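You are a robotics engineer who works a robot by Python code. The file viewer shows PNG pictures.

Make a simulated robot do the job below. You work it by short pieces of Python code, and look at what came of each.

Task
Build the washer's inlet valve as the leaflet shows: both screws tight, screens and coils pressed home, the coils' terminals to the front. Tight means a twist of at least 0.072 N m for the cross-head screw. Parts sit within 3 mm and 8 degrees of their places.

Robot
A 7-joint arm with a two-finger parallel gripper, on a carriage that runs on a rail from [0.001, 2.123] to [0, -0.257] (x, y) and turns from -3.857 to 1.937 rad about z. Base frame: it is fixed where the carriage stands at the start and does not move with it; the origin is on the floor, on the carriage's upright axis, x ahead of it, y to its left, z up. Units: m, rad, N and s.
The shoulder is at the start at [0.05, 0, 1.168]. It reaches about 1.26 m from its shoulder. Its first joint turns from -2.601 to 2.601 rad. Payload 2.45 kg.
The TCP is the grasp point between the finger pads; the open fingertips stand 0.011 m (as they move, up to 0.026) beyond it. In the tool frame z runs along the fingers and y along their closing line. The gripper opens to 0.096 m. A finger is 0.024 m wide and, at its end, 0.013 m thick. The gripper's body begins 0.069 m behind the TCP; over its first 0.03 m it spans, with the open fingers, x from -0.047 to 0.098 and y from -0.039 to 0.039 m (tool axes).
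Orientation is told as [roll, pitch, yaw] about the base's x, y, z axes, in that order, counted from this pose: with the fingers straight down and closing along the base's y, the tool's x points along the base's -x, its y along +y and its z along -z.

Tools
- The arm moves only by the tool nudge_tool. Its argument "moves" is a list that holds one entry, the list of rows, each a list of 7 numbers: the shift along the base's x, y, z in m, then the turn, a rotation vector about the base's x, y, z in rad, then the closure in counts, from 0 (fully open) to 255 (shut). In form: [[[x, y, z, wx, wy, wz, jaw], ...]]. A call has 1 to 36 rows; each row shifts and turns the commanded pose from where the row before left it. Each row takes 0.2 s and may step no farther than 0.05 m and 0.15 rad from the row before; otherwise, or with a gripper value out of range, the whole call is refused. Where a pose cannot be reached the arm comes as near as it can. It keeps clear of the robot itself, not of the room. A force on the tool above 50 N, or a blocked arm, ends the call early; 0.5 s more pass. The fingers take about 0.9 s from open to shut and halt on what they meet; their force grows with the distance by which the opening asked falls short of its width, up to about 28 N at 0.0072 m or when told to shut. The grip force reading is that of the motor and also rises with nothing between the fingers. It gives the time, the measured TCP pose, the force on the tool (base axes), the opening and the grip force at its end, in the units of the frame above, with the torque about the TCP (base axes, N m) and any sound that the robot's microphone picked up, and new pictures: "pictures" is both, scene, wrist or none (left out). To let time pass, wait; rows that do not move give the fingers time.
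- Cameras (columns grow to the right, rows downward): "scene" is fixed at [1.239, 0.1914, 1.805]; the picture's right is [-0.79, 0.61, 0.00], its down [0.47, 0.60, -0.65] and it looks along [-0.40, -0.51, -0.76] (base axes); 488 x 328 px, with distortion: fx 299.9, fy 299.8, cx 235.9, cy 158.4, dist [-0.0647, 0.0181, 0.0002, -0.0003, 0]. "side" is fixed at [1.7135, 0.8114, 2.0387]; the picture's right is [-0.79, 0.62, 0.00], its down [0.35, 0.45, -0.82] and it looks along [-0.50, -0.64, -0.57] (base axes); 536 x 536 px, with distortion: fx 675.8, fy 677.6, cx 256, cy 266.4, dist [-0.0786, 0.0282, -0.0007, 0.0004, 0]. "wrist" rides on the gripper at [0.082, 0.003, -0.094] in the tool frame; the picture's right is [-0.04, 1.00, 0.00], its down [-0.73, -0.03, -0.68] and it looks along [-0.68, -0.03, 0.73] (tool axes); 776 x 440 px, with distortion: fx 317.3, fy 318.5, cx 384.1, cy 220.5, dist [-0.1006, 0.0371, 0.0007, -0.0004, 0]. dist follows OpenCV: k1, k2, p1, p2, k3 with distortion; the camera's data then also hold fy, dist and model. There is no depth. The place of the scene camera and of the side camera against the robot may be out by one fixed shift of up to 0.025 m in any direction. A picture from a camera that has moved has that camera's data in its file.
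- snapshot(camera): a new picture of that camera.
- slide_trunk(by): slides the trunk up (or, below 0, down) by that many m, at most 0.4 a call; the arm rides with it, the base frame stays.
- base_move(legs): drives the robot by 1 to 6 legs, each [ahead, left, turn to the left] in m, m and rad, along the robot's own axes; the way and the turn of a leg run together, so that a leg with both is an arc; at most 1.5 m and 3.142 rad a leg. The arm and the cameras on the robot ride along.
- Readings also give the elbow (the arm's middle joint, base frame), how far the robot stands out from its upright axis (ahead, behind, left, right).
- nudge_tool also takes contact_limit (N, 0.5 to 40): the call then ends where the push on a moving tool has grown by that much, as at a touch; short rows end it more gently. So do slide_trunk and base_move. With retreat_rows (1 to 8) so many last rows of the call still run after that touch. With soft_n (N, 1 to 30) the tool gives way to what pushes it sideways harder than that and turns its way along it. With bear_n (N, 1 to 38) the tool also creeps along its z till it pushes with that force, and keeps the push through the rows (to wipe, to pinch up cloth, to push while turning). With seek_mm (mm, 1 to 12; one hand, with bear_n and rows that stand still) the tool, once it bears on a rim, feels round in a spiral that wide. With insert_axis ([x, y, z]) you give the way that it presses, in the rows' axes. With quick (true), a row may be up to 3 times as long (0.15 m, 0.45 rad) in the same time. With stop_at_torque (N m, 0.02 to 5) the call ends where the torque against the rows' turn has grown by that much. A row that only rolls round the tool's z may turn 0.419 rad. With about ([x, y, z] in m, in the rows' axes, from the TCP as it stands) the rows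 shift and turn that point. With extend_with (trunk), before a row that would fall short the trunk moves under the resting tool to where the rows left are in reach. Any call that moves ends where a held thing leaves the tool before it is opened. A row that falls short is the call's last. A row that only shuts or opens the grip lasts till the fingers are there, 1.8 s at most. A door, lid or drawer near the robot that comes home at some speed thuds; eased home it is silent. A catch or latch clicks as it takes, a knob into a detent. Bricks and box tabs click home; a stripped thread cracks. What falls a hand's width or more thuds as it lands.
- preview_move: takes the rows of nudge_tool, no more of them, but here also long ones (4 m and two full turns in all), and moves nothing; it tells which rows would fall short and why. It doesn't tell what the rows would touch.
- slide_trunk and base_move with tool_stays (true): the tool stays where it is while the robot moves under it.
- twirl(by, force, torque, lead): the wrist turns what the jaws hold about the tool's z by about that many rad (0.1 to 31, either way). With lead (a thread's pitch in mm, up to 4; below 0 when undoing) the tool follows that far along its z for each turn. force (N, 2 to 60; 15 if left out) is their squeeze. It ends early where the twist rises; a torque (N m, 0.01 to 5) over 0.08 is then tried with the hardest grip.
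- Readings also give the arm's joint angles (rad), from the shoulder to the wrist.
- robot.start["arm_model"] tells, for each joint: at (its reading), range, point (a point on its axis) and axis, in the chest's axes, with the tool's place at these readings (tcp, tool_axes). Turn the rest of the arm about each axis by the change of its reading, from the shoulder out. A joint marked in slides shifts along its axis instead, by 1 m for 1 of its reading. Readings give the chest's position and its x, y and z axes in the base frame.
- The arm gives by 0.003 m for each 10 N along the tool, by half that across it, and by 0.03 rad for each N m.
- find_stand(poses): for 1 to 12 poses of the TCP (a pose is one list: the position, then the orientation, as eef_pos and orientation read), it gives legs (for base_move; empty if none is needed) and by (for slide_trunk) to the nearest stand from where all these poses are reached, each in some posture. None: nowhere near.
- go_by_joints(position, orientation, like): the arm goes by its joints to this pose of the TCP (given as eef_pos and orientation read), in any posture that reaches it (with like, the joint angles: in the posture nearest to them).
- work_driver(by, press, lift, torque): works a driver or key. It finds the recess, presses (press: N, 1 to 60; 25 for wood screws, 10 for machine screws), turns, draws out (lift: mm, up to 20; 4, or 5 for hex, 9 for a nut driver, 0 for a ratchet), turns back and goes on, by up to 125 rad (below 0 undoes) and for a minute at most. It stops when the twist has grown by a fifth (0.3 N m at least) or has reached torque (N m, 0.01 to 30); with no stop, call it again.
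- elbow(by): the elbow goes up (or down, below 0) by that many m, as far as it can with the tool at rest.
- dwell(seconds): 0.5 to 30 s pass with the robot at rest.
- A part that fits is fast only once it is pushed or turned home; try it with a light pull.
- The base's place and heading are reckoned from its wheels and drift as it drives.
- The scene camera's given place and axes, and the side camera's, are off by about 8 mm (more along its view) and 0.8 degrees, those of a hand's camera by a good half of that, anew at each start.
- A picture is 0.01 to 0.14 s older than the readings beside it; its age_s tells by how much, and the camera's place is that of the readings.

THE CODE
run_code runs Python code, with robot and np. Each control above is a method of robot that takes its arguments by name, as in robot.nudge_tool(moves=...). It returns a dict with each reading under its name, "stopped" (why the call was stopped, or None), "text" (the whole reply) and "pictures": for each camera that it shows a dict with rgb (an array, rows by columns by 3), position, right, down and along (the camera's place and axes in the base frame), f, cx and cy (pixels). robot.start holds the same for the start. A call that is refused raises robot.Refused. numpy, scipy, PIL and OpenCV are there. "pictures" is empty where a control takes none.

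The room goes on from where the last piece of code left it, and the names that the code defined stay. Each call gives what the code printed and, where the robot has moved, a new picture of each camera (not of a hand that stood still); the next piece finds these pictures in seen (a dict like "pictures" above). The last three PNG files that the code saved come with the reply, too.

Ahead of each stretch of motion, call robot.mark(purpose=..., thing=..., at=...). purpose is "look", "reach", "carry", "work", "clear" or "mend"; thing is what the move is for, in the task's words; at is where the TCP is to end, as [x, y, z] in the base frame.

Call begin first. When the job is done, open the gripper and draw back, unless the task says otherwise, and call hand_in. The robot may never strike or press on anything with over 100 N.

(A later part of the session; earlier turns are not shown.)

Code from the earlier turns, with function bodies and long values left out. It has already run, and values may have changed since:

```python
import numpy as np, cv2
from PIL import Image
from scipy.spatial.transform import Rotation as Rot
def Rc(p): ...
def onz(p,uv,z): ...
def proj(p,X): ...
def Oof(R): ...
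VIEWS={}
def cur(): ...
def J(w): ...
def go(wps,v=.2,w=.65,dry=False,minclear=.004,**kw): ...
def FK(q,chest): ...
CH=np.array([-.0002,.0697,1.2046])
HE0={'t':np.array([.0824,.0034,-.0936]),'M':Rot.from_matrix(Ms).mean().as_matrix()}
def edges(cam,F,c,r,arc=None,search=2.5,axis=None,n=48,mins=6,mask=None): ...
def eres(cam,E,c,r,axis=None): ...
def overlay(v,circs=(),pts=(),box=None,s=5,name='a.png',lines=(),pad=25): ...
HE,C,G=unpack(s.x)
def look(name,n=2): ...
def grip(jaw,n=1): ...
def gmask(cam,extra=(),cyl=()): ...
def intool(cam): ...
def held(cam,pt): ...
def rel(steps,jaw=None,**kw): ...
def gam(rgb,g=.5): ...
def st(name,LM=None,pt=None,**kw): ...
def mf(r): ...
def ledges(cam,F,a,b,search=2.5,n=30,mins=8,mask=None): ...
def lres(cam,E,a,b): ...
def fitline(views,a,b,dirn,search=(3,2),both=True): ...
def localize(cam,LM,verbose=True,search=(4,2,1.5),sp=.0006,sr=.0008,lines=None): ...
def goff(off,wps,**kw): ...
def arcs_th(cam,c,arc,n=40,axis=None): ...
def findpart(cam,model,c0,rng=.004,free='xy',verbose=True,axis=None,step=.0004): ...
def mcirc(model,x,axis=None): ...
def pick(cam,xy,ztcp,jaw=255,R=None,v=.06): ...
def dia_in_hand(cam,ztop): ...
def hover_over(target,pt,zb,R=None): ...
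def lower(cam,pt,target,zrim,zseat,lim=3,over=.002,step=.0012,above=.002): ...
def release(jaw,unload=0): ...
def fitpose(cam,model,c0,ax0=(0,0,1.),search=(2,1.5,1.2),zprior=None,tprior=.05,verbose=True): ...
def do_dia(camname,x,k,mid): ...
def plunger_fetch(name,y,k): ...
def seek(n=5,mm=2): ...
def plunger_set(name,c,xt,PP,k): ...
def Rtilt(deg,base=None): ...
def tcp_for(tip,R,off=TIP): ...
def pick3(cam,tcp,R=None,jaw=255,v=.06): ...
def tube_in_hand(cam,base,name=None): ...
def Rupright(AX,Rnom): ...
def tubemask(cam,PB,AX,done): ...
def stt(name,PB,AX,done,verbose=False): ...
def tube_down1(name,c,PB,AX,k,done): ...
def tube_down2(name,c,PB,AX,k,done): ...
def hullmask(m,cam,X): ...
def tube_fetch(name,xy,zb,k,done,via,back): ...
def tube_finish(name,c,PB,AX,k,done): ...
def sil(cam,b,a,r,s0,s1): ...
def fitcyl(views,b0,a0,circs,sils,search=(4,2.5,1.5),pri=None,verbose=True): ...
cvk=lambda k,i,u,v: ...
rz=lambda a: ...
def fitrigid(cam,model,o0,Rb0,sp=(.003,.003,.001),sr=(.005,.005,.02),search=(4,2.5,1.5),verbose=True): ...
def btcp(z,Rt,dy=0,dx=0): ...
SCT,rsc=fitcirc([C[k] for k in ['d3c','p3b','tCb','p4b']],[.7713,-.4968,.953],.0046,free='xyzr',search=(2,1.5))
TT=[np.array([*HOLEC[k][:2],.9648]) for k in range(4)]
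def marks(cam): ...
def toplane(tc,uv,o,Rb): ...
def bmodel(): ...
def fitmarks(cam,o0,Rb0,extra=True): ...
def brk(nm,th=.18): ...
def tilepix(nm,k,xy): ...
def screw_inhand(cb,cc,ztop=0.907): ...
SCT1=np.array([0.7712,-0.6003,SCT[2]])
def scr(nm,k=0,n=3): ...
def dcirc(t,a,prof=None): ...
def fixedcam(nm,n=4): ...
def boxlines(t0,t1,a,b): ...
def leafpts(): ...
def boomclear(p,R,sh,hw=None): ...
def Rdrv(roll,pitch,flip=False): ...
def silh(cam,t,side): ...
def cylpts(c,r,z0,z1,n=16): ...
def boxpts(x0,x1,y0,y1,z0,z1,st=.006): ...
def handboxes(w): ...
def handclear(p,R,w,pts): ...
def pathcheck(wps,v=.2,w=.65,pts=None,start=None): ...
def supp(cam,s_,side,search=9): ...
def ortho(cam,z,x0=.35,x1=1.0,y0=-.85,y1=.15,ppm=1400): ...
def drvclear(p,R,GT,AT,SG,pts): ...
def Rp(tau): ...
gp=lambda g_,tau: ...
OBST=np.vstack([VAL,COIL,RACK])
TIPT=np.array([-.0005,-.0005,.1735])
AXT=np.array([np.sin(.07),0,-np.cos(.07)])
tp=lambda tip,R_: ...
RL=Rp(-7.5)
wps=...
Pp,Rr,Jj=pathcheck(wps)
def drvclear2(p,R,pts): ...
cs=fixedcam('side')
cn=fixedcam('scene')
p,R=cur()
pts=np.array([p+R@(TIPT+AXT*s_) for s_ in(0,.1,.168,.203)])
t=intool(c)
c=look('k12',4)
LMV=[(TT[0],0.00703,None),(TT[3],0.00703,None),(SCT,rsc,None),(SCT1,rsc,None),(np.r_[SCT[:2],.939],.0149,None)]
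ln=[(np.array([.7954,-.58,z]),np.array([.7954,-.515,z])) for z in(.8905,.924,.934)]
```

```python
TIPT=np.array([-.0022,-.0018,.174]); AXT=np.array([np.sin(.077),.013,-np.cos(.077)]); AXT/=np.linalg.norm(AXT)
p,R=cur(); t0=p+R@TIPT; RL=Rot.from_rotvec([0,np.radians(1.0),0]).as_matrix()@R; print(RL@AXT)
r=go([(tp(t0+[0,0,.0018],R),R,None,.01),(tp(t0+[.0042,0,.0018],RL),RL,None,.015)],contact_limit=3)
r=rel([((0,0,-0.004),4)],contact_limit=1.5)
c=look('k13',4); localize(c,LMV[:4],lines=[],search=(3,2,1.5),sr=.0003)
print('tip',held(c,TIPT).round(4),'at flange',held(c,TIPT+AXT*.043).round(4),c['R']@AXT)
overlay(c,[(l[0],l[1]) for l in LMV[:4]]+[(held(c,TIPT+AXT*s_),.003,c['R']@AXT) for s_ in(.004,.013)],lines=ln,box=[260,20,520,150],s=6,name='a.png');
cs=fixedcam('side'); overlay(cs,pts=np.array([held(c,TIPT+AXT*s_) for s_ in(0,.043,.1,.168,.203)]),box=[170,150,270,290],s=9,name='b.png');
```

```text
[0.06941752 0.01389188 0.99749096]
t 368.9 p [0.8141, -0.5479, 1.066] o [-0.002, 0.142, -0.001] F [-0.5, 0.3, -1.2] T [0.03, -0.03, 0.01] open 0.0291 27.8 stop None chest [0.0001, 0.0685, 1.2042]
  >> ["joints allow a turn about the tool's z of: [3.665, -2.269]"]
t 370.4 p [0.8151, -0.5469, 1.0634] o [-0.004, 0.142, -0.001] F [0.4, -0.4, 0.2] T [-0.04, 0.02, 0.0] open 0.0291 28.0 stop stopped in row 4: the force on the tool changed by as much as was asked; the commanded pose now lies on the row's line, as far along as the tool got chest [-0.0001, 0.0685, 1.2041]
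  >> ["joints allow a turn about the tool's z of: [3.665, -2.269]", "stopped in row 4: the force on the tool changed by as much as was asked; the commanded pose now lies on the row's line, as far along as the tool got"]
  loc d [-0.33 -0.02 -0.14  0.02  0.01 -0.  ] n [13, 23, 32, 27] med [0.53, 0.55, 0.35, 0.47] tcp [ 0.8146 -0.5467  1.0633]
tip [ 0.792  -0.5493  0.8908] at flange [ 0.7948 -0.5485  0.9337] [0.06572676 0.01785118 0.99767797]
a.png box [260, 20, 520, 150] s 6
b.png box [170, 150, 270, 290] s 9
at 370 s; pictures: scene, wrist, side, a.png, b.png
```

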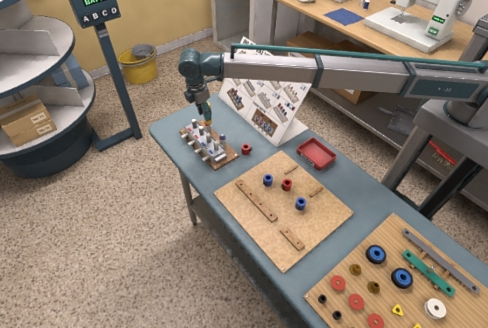

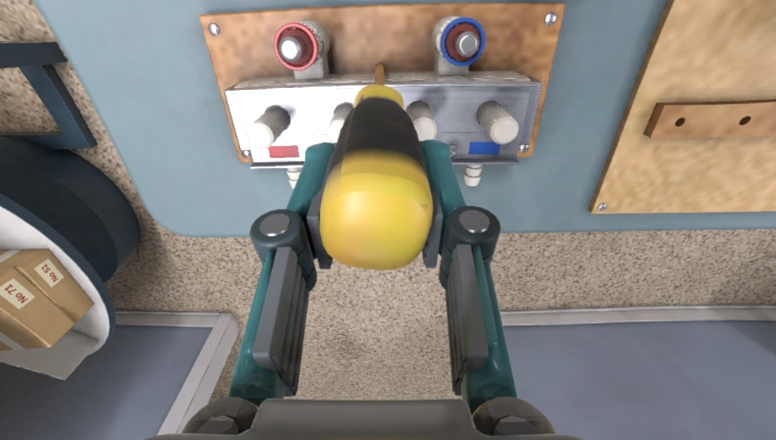

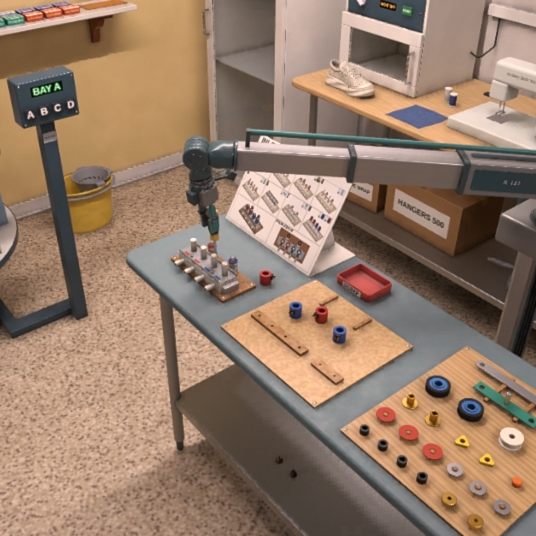

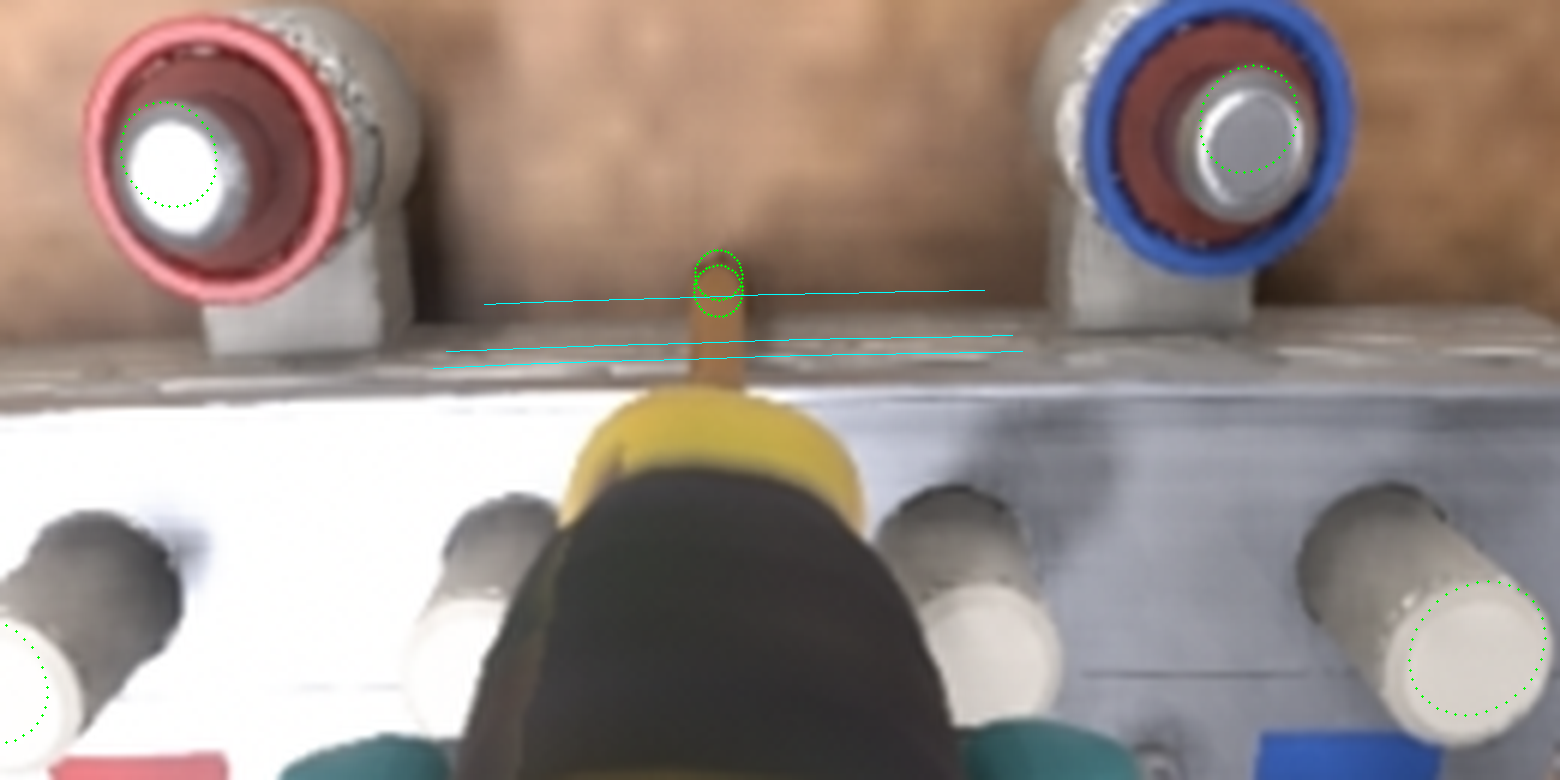

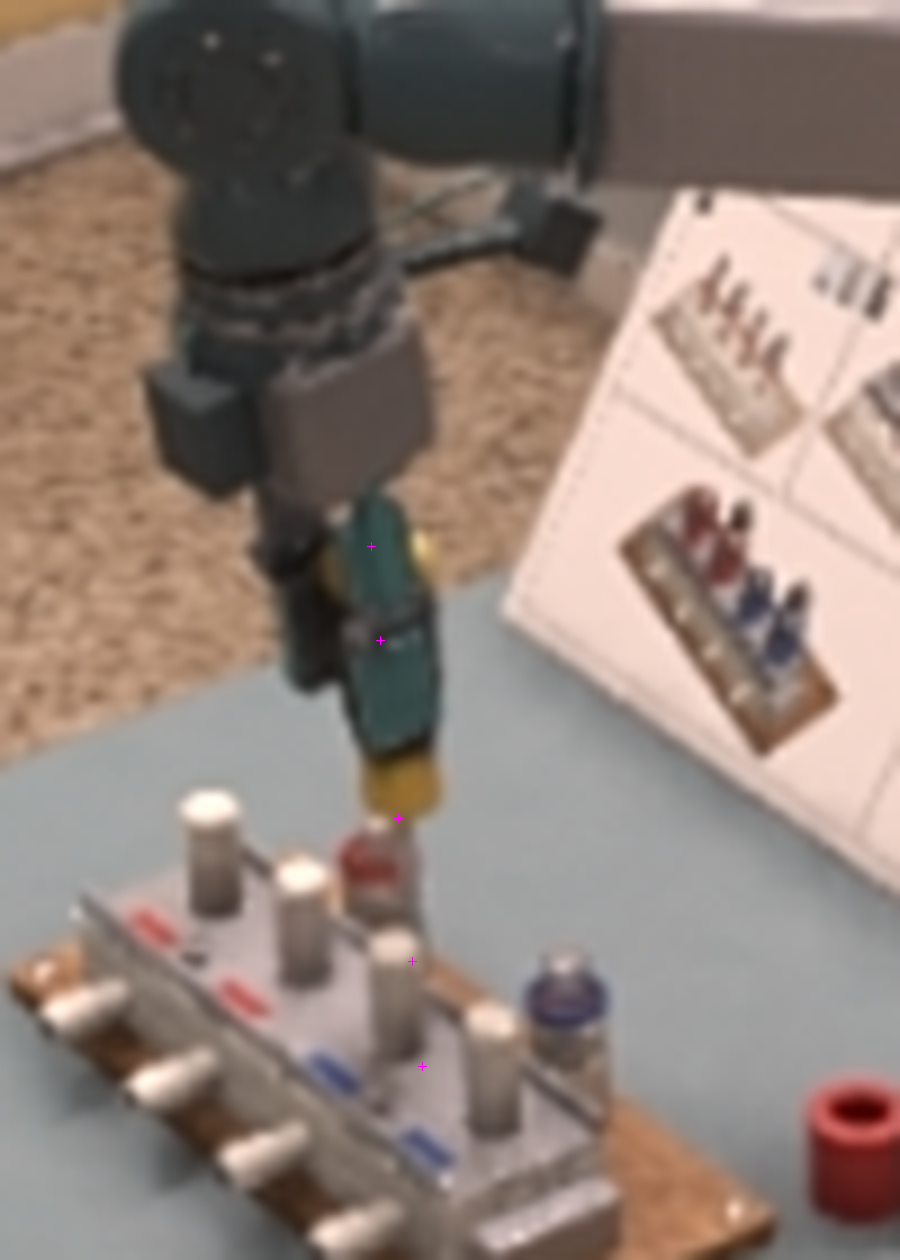

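```python
def relocal(c,LM,dx=(-.002,0,.002),sp=.001,sr=.003,lines=[]):
    best=None; p0,R0_=c['prior'] if 'prior' in c else (c['tcp'],c['R'])
    for a in dx:
        for b in dx:
            q=dict(c); q['prior']=(p0+[a,b,0],R0_); localize(q,LM,lines=lines,search=(2.5,2,1.5),sp=sp,sr=sr,verbose=False)
            Es=[edges(q,q['F'],c_,r_,a_,1.5,n=48,mask=q.get('mask')) for c_,r_,a_ in LM]
            sc=sum((np.abs(eres(q,E,l[0],l[1]))<.4).sum() for E,l in zip(Es,LM))
            if best is None or sc>best[0]: best=(sc,q)
    q=best[1]; q['prior']=(p0,R0_); c.update(q); print('  score',best[0],'dp',((c['tcp']-p0)*1000).round(1),'dr',(Rot.from_matrix(c['R']@R0_.T).as_rotvec()*1000).round(1)); return c
for nm in ['k12','k13']:
    c=relocal(C[nm],LMV[:4],sp=.0007,sr=.003)
    print('tip',held(c,TIPT).round(4),'at flange',held(c,TIPT+AXT*.043).round(4),c['R']@AXT)
overlay(c,[(l[0],l[1]) for l in LMV[:4]]+[(held(c,TIPT+AXT*s_),.003,c['R']@AXT) for s_ in(.004,.013)],lines=ln,box=[240,10,530,150],s=5,name='a.png');
v=VIEWS['k13']; print(Oof(v['R']),Oof(Rc(v)@HE0['M'].T),Oof(FK(v['q'],CH)[1]))
```

```text
score 109 dp [-4.9 -1.5 -1.1] dr [  0.7 -39.3   2.5]
tip [ 0.7872 -0.5497  0.8897] at flange [ 0.7878 -0.5491  0.9327] [0.01323448 0.01431156 0.99981   ]
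  score 78 dp [-2.6  2.7 -0. ] dr [-26.   -1.7  -6.8]
tip [ 0.79   -0.5509  0.891 ] at flange [ 0.7927 -0.549   0.9339] [0.06419206 0.04338529 0.99699403]
a.png box [240, 10, 530, 150] s 5
[-0.004  0.142 -0.001] [-0.00626865  0.14335582 -0.00144655] [-0.00515799  0.14341789 -0.0022449 ]
at 370 s; pictures: a.png
```

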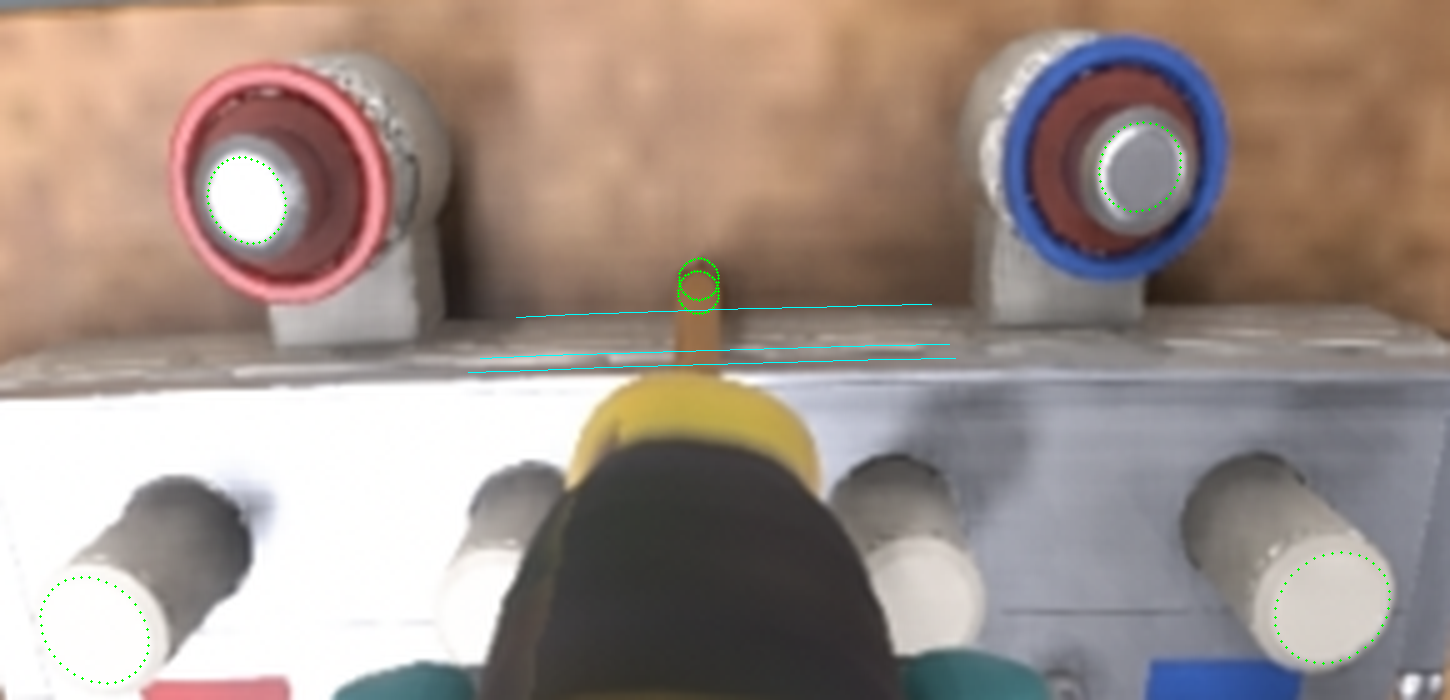

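```python
r=rel([((0.0013,0,0),2),((0,0,0),2)])
print(mf(r))
c=look('k14',3)
Image.fromarray(np.hstack([cv2.resize(C[n_]['rgb'][20:290,300:460],None,fx=5,fy=5,interpolation=cv2.INTER_LANCZOS4) for n_ in ['k13','k14']])).save('a.png')
```

```text
t 371.2 p [0.8142, -0.5467, 1.0645] o [-0.006, 0.146, 0.0] F [-0.7, -0.3, 0.8] T [-0.03, 0.09, -0.02] open 0.0291 28.1 stop None chest [-0.0, 0.0685, 1.2042]
  >> ['mean force: [-0.49, -0.11, -0.15]', "joints allow a turn about the tool's z of: [3.665, -2.269]"]
[-0.49 -0.11 -0.15]
at 371 s; pictures: scene, wrist, side, a.png
```

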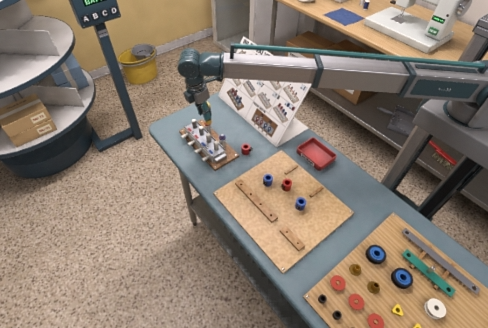

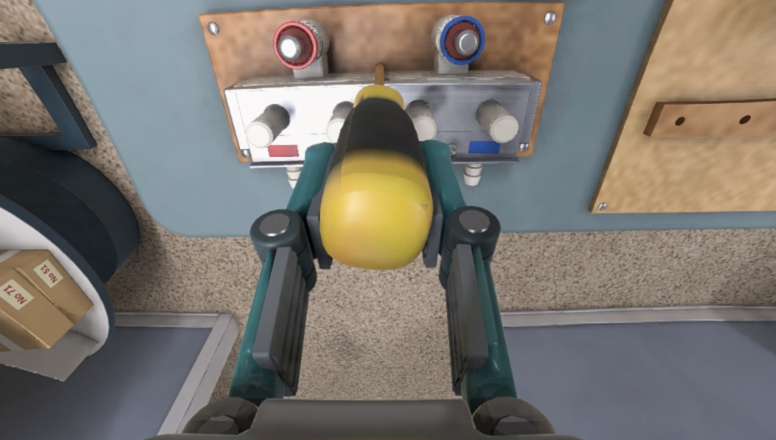

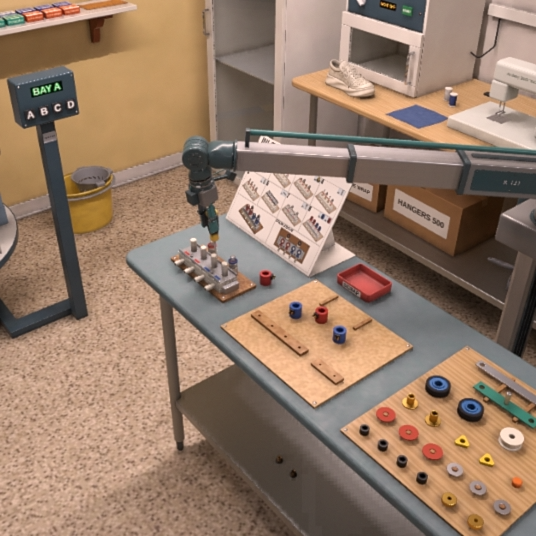

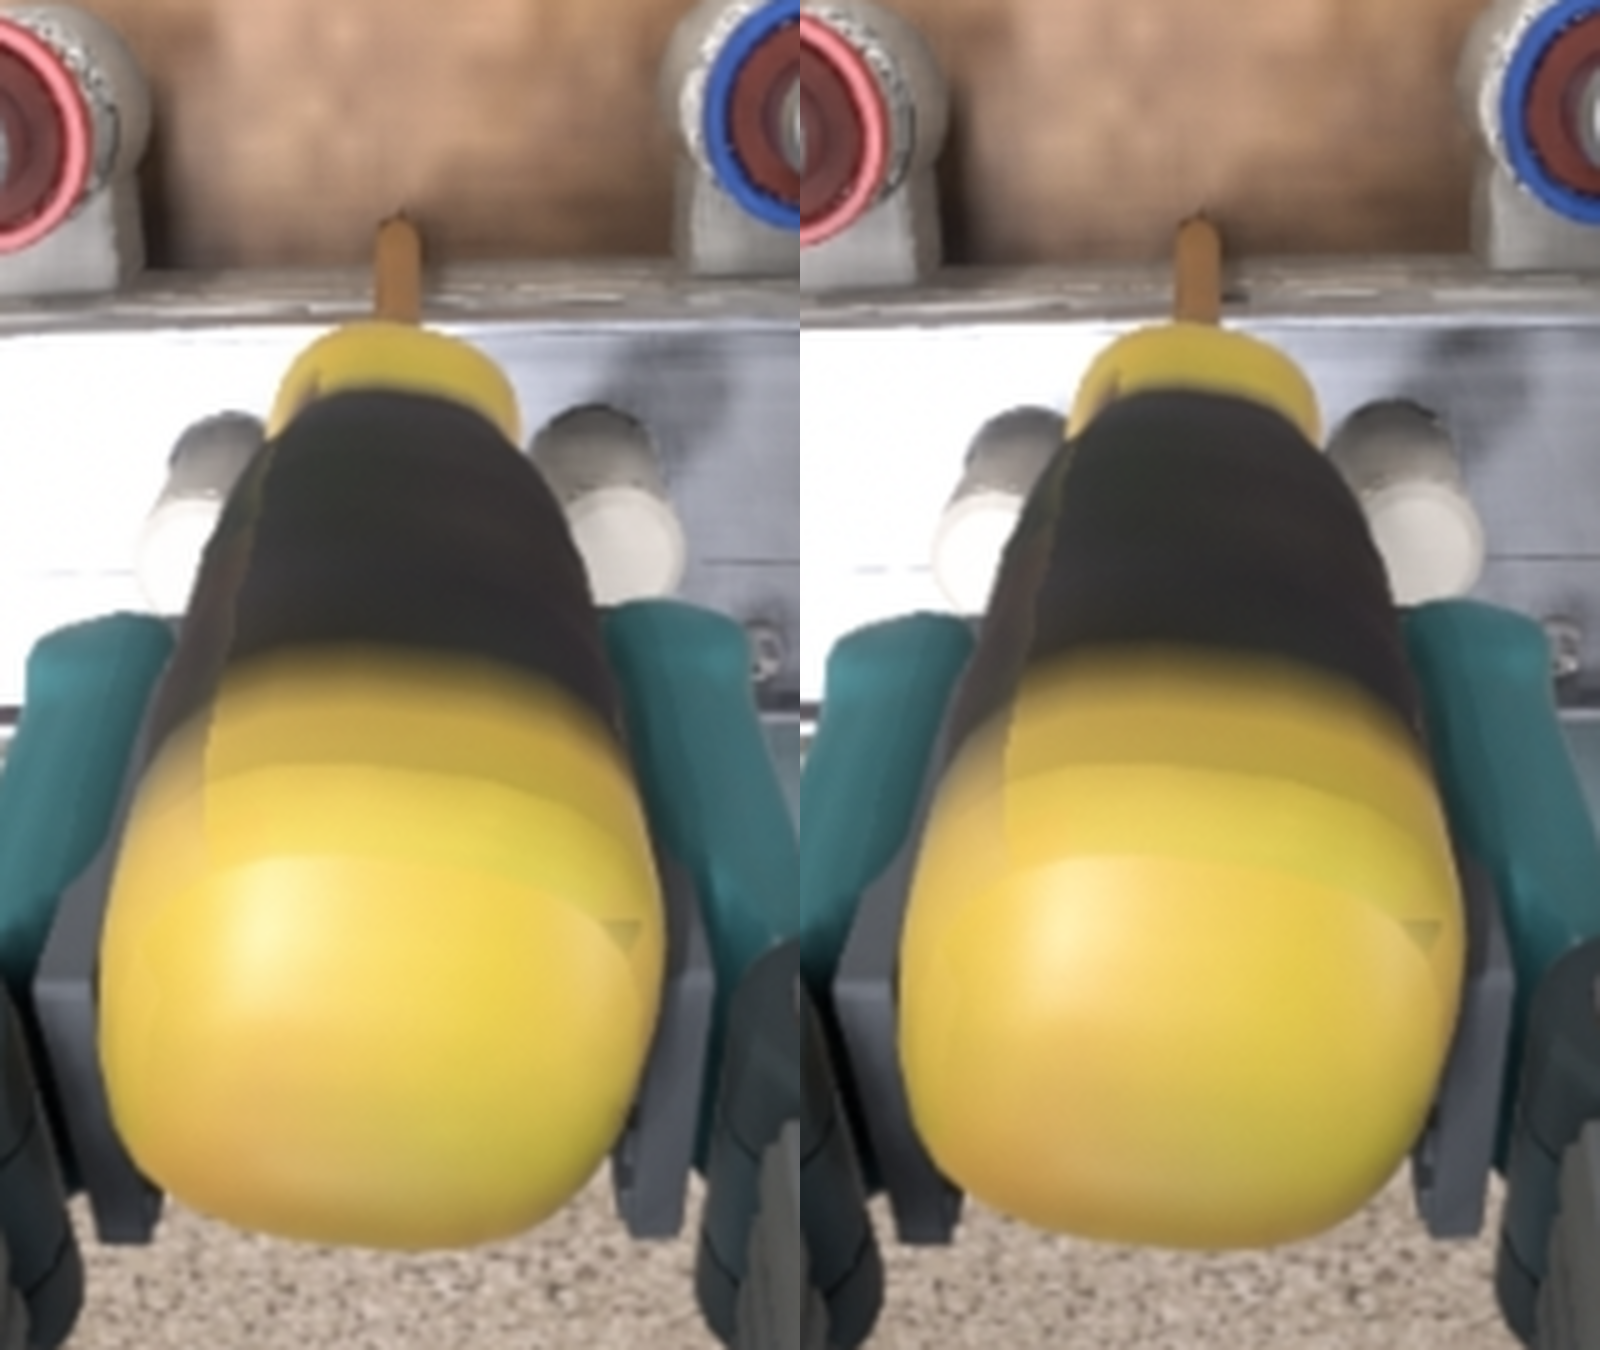

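```python
r=grip(J(.0324))
c=look('k15',3)
Image.fromarray(np.hstack([cv2.resize(C[n_]['rgb'][20:310,300:460],None,fx=5,fy=5,interpolation=cv2.INTER_LANCZOS4) for n_ in ['k14','k15']])).save('a.png')
cs=fixedcam('side'); overlay(cs,pts=np.array([held(c,TIPT+AXT*s_) for s_ in(0,.043,.1,.168,.203)]),box=[170,150,270,290],s=9,name='b.png');
```

```text
t 371.9 p [0.8139, -0.5466, 1.0645] o [-0.006, 0.144, 0.0] F [-0.8, 1.0, 0.0] T [0.0, 0.02, 0.05] open 0.0326 0.0 stop None chest [-0.0, 0.0685, 1.2042]
  >> ['mean force: [0.21, 0.23, -0.02]', "joints allow a turn about the tool's z of: [3.665, -2.269]"]
b.png box [170, 150, 270, 290] s 9
at 372 s; pictures: scene, wrist, side, a.png, b.png
```

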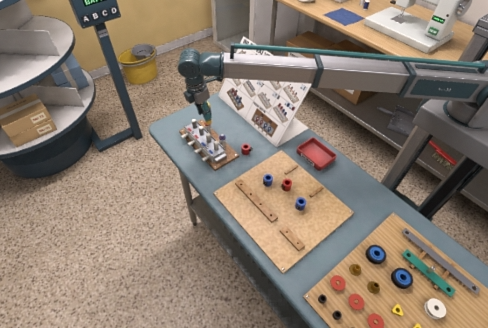

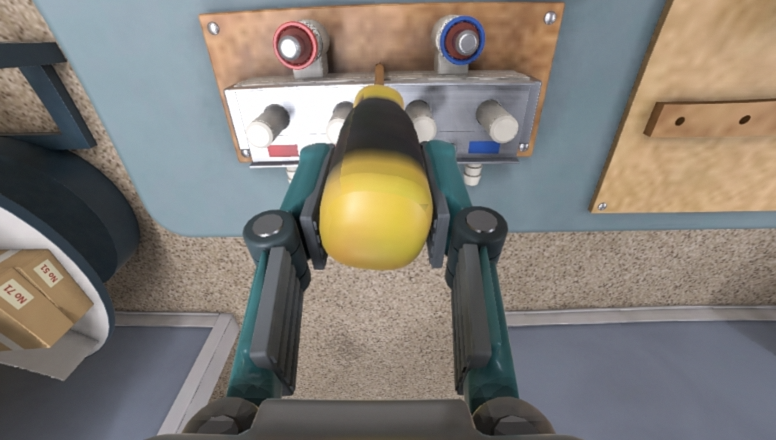

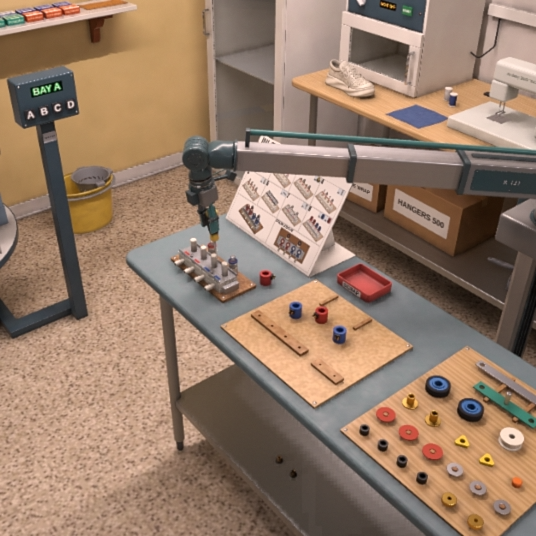

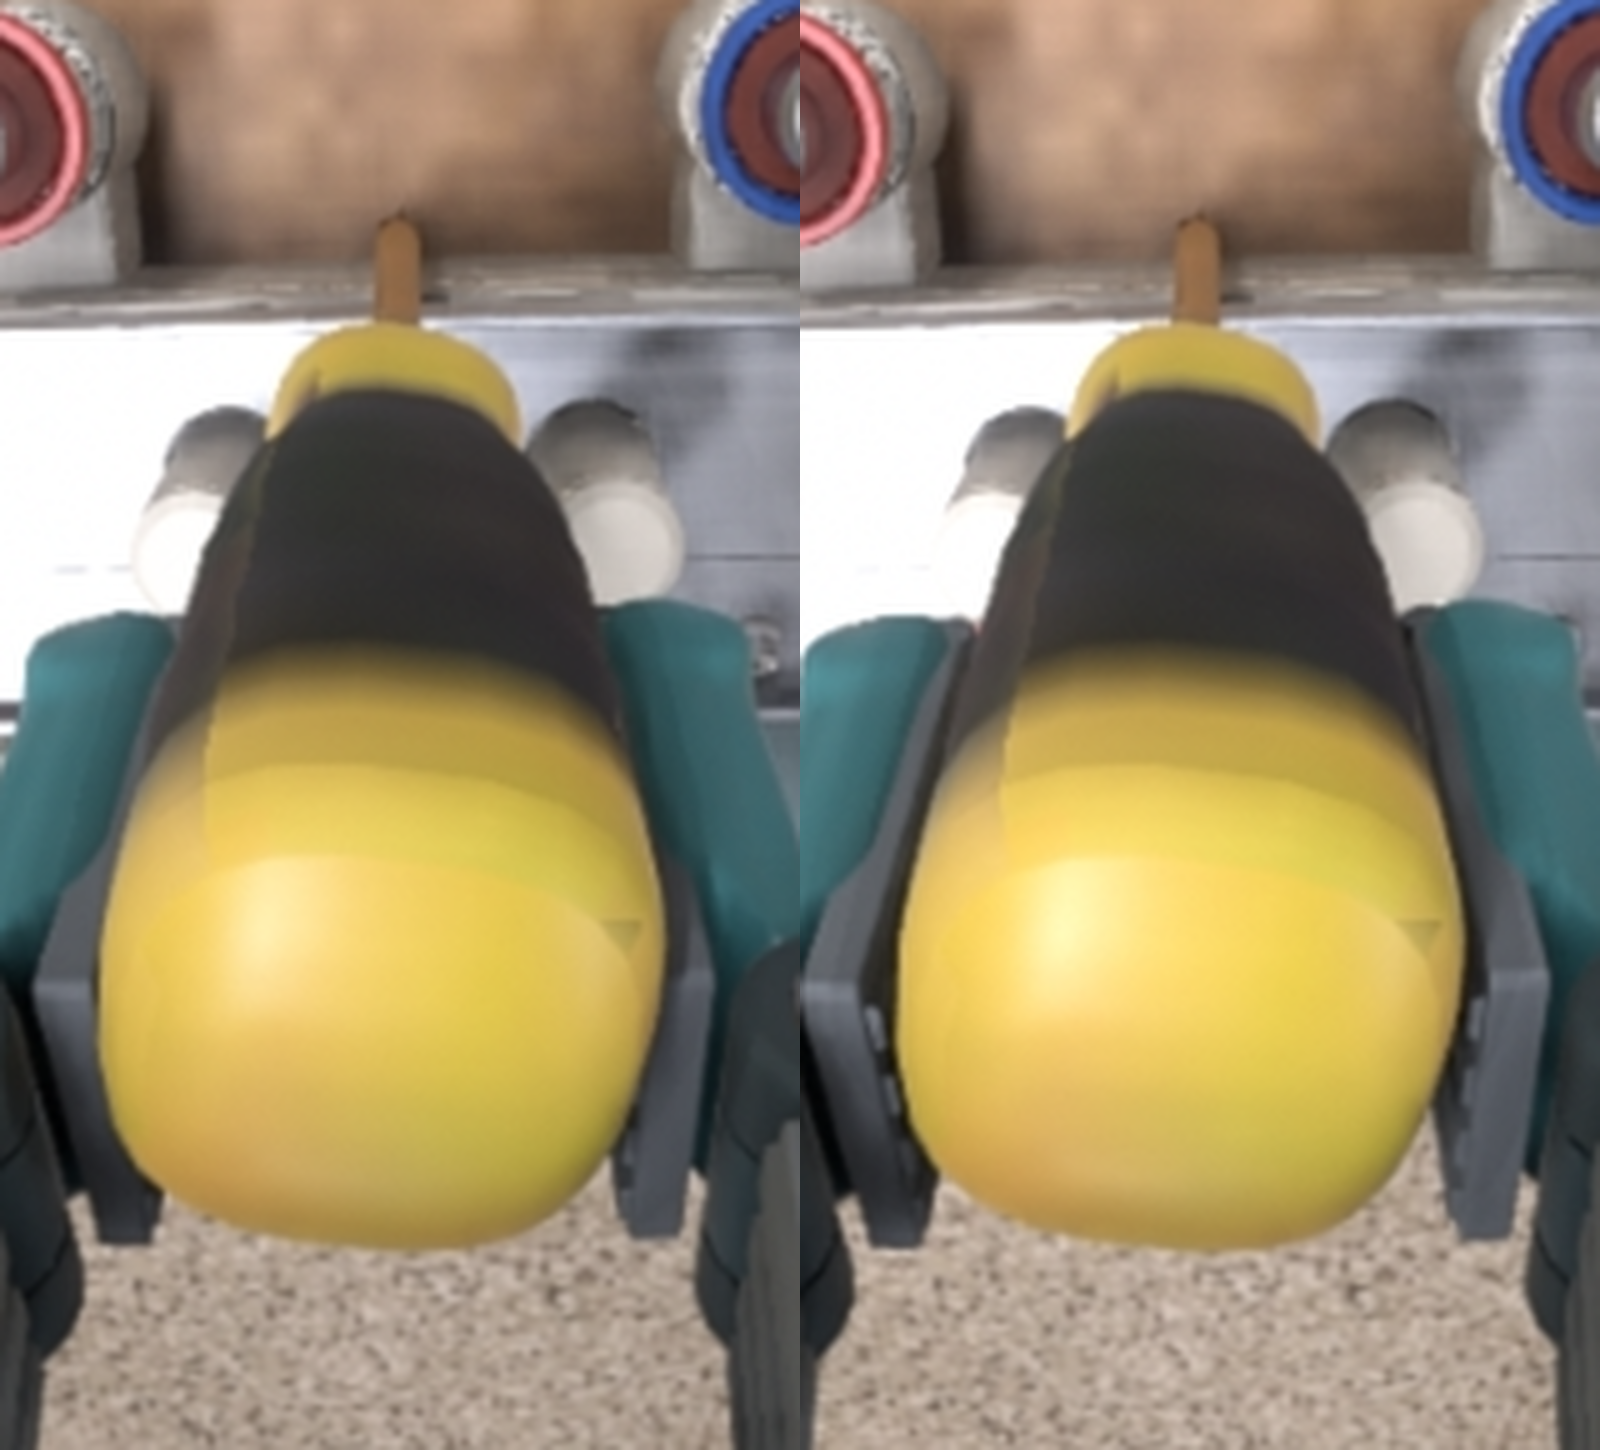

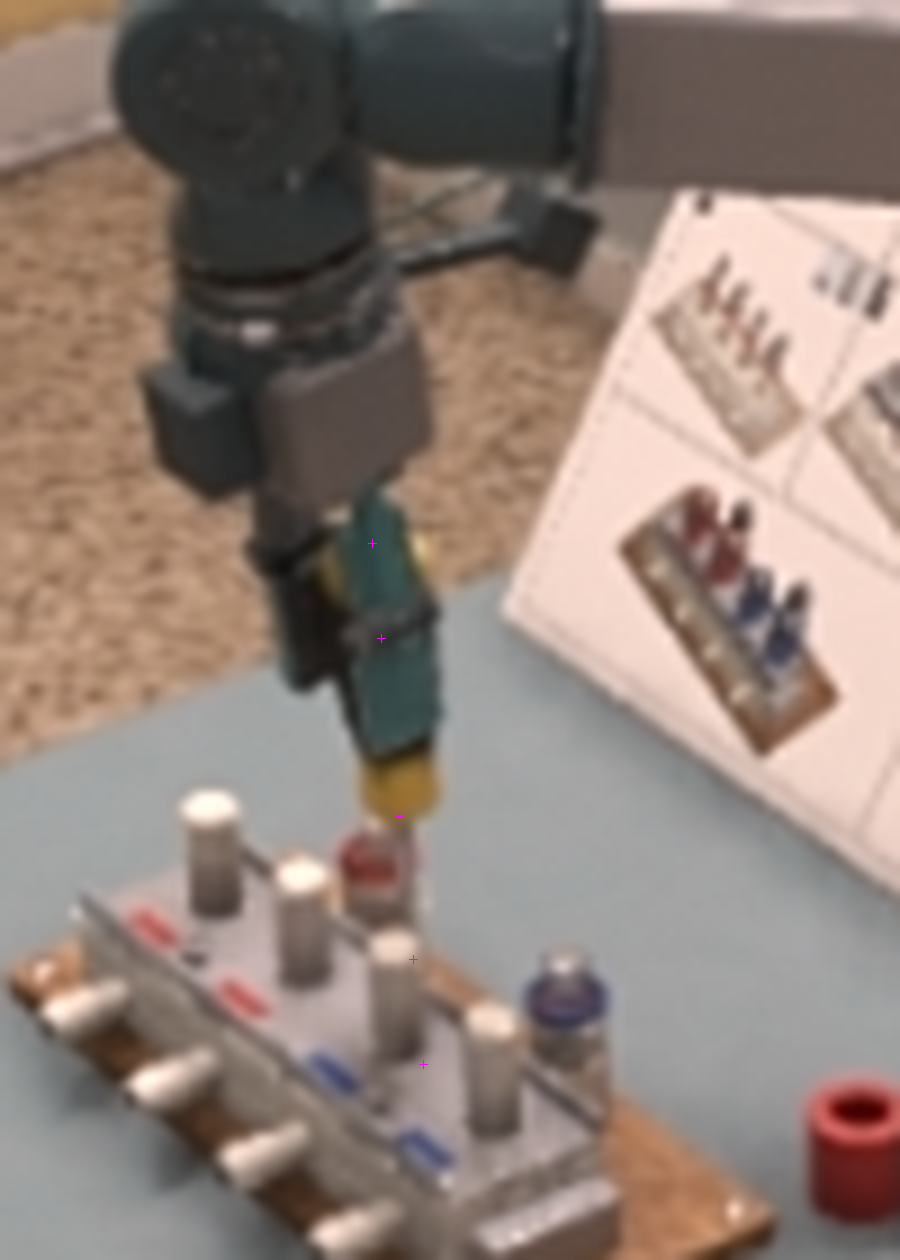

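```python
p,R=cur(); t0=p+R@TIPT; a0=R@AXT
v_=np.cross(R[:,2],-a0); Rn=Rot.from_rotvec(v_/np.linalg.norm(v_)*np.arcsin(np.linalg.norm(v_))).as_matrix()@R
pn_=t0-Rn[:,2]*.172; print(p,pn_,Oof(Rn))
r=go([(pn_,Rn,None,.015)],w=.1)
c=look('k16',4); cs=fixedcam('side'); C['k16s']=cs
t=intool(c)
def sup(s_,a,n=3.3,N=48):
    th=np.linspace(0,2*np.pi,N,endpoint=False); rr=a/(np.abs(np.cos(th))**n+np.abs(np.sin(th))**n)**(1/n); return np.c_[rr*np.cos(th),rr*np.sin(th),np.full(N,s_)]
SPROF=[(.104,.0105),(.11,.0117),(.125,.0108),(.15,.0146),(.19,.0146),(.197,.0135)]
def dpts(tip,ax):
    ex=np.cross([0,1.,0],-ax); ex/=np.linalg.norm(ex); ey=np.cross(-ax,ex); M=np.c_[ex,ey,ax]
    return np.vstack([sup(s_,a) for s_,a in SPROF]+[sup(.013,.003,2,16)])@M.T+tip
def dover(cam,tip,ax,box=[310,40,450,310],s=5):
    t=intool(cam); im=overlay(t,[],box=box,s=s,name=None); uv=(proj(t,dpts(tip,ax))-box[:2]+.5)*s-.5
    for q in uv: cv2.circle(im,tuple(map(int,np.round(q))),1,(0,0,255),-1)
    return im
Image.fromarray(np.hstack([dover(C['k15'],TIPT,AXT),dover(c,np.array([0,0,.172]),np.array([0,0,-1.]))])).save('a.png')
overlay(cs,pts=np.array([held(c,[0,0,.172-s_]) for s_ in(0,.043,.1,.168,.203,.26,.3)]),box=[170,150,270,290],s=9,name='b.png');
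```

```text
[ 0.8139 -0.5466  1.0645] [ 0.80262177 -0.54617934  1.06358226] [-0.01891692  0.06701085  0.00096434]
t 373.4 p [0.8041, -0.5457, 1.0615] o [-0.014, 0.075, 0.006] F [0.3, 0.5, -0.6] T [-0.03, 0.01, 0.01] open 0.0326 0.0 stop None chest [-0.0, 0.0685, 1.2042]
  >> ["joints allow a turn about the tool's z of: [3.665, -2.269]"]
b.png box [170, 150, 270, 290] s 9
at 373 s; pictures: scene, wrist, side, a.png, b.png
```

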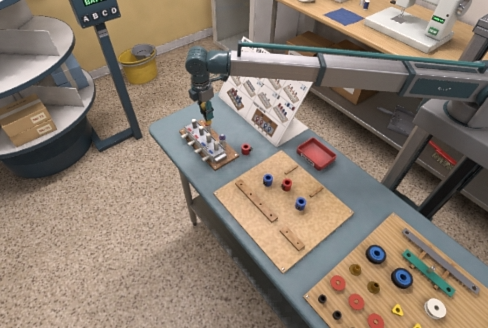

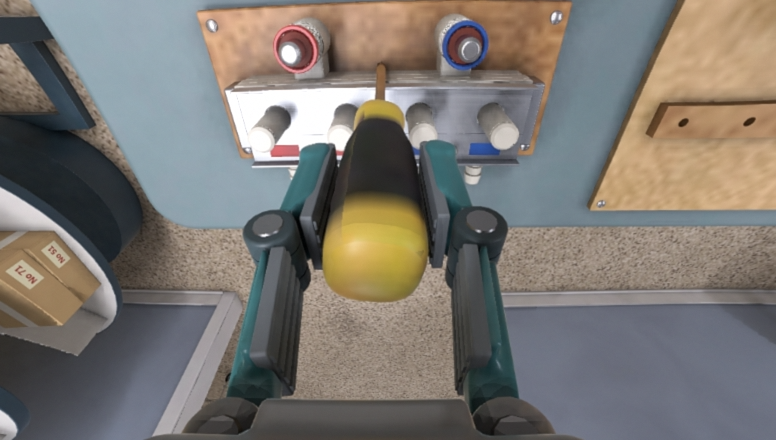

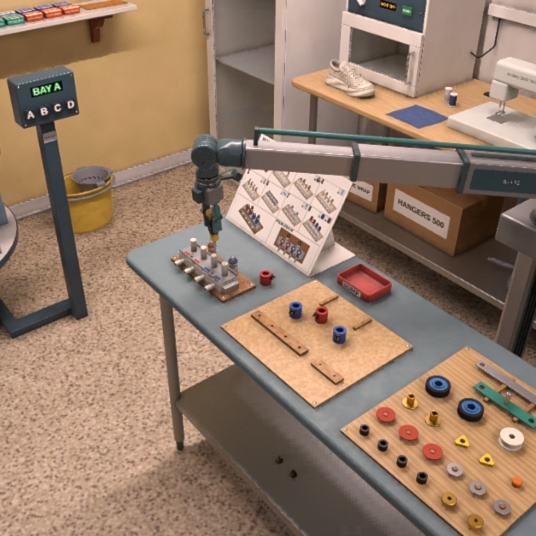

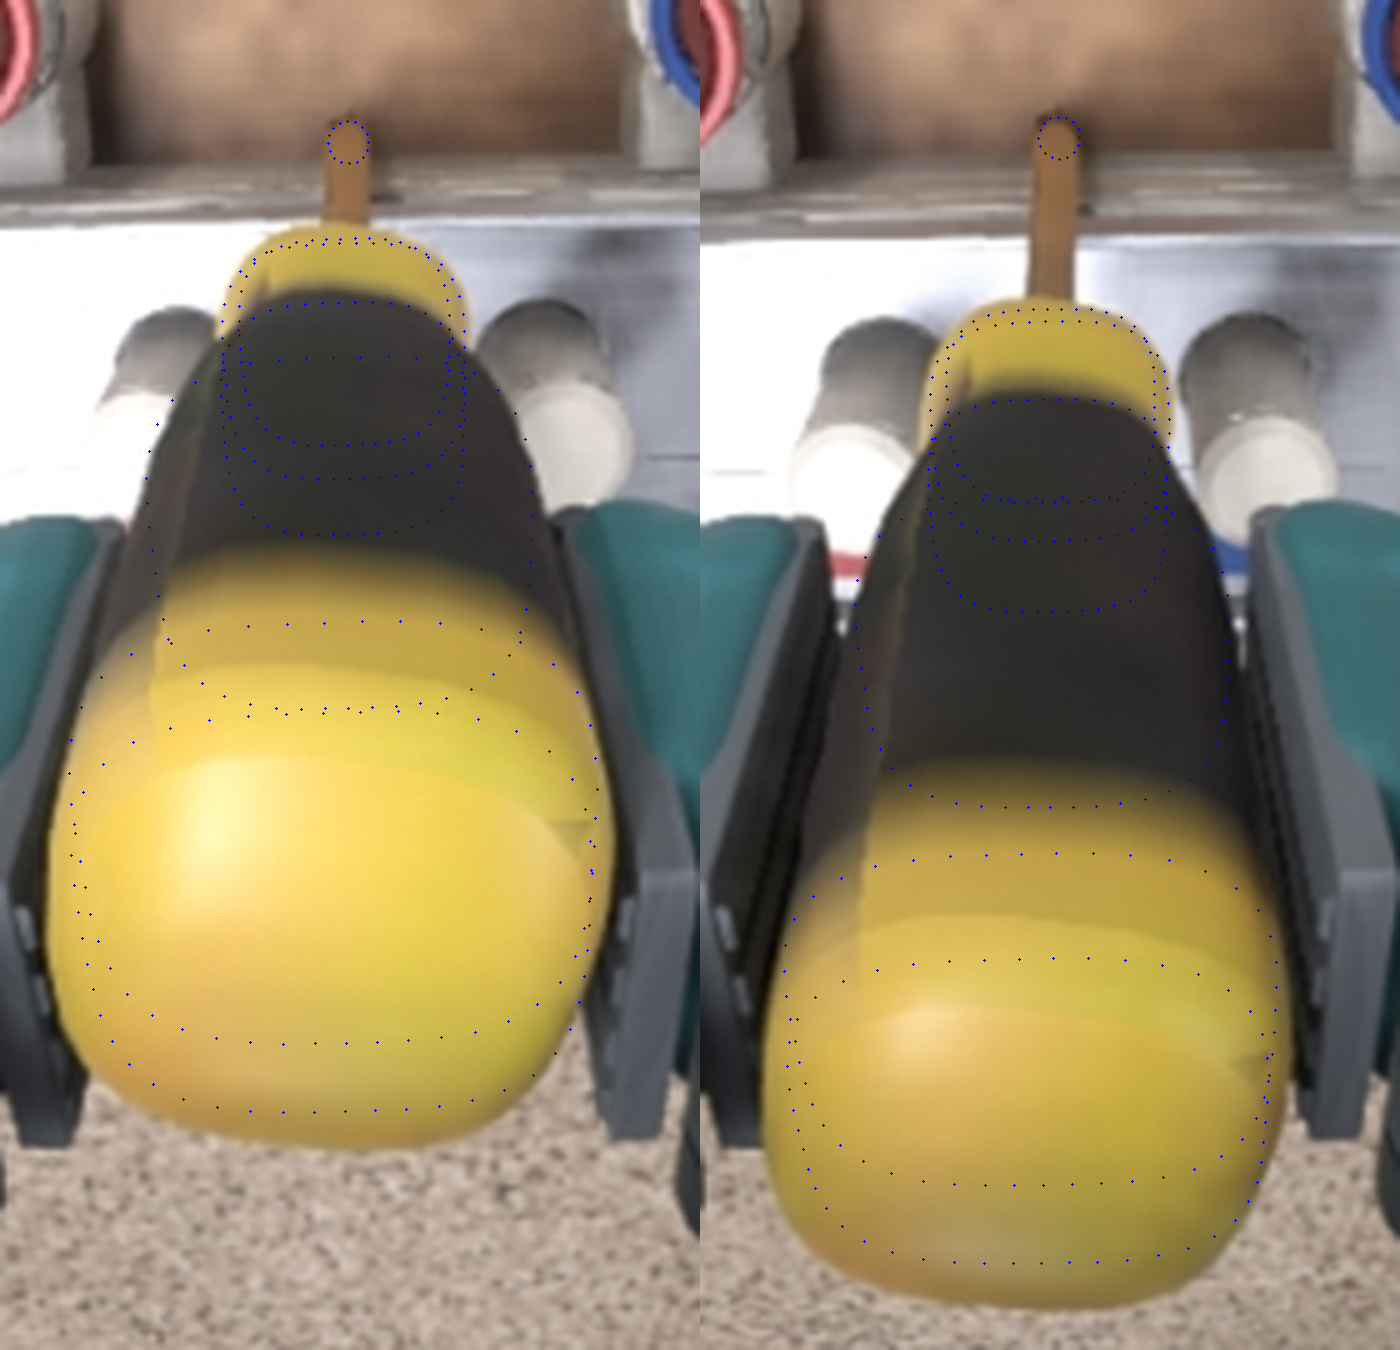

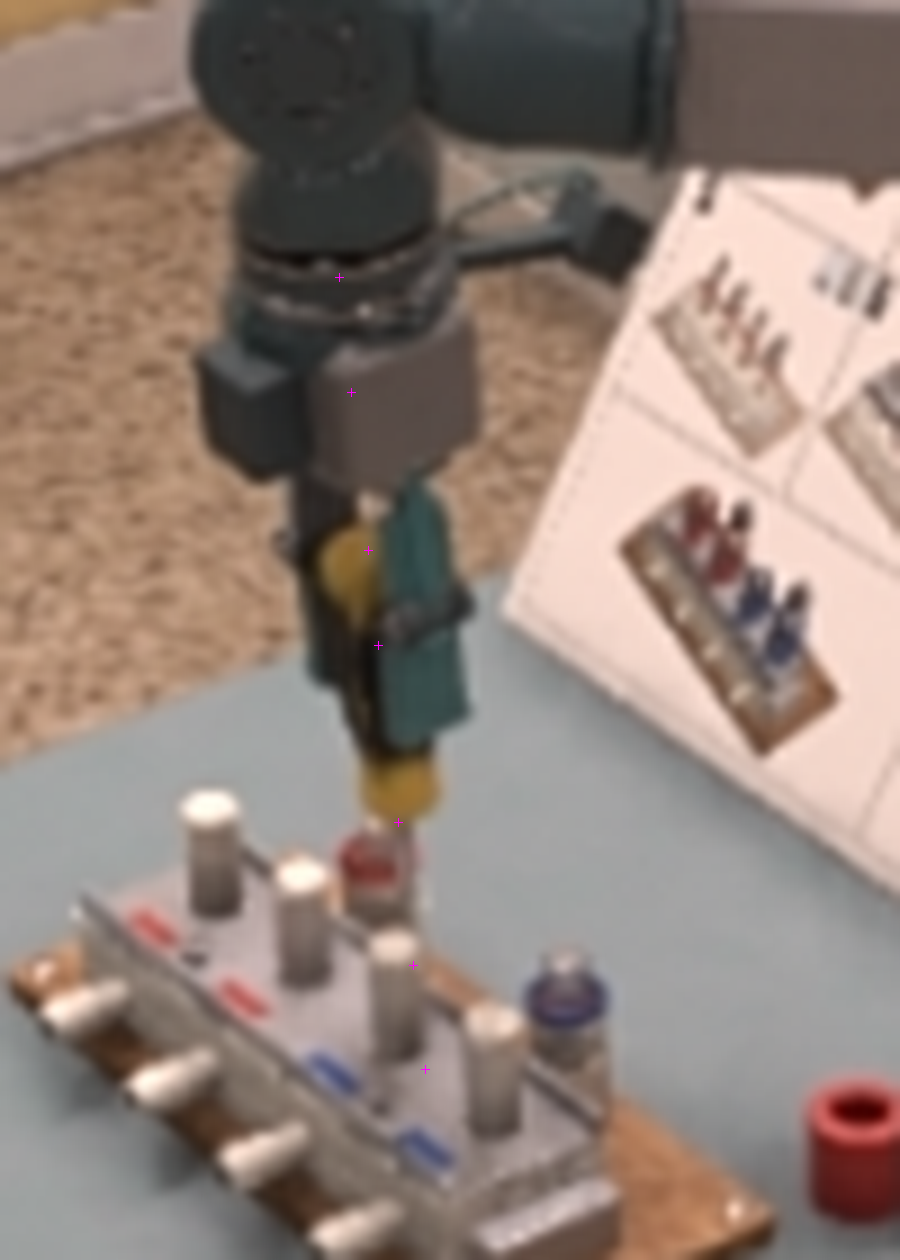

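```python
r=grip(255)
c=look('k17',3)
TIPT=np.array([0,-.0004,.171]); AXT=np.array([0,0,-1.])
Image.fromarray(np.hstack([dover(C['k16'],TIPT,AXT),dover(c,TIPT,AXT)])).save('a.png')
```

```text
t 374.3 p [0.8042, -0.5457, 1.0614] o [-0.014, 0.073, 0.006] F [-0.3, 0.5, -0.3] T [0.03, -0.01, 0.01] open 0.0293 28.0 stop None chest [-0.0, 0.0686, 1.2042]
  >> ['mean force: [0.08, -0.05, 0.03]', "joints allow a turn about the tool's z of: [3.665, -2.269]"]
at 374 s; pictures: scene, wrist, side, a.png
```

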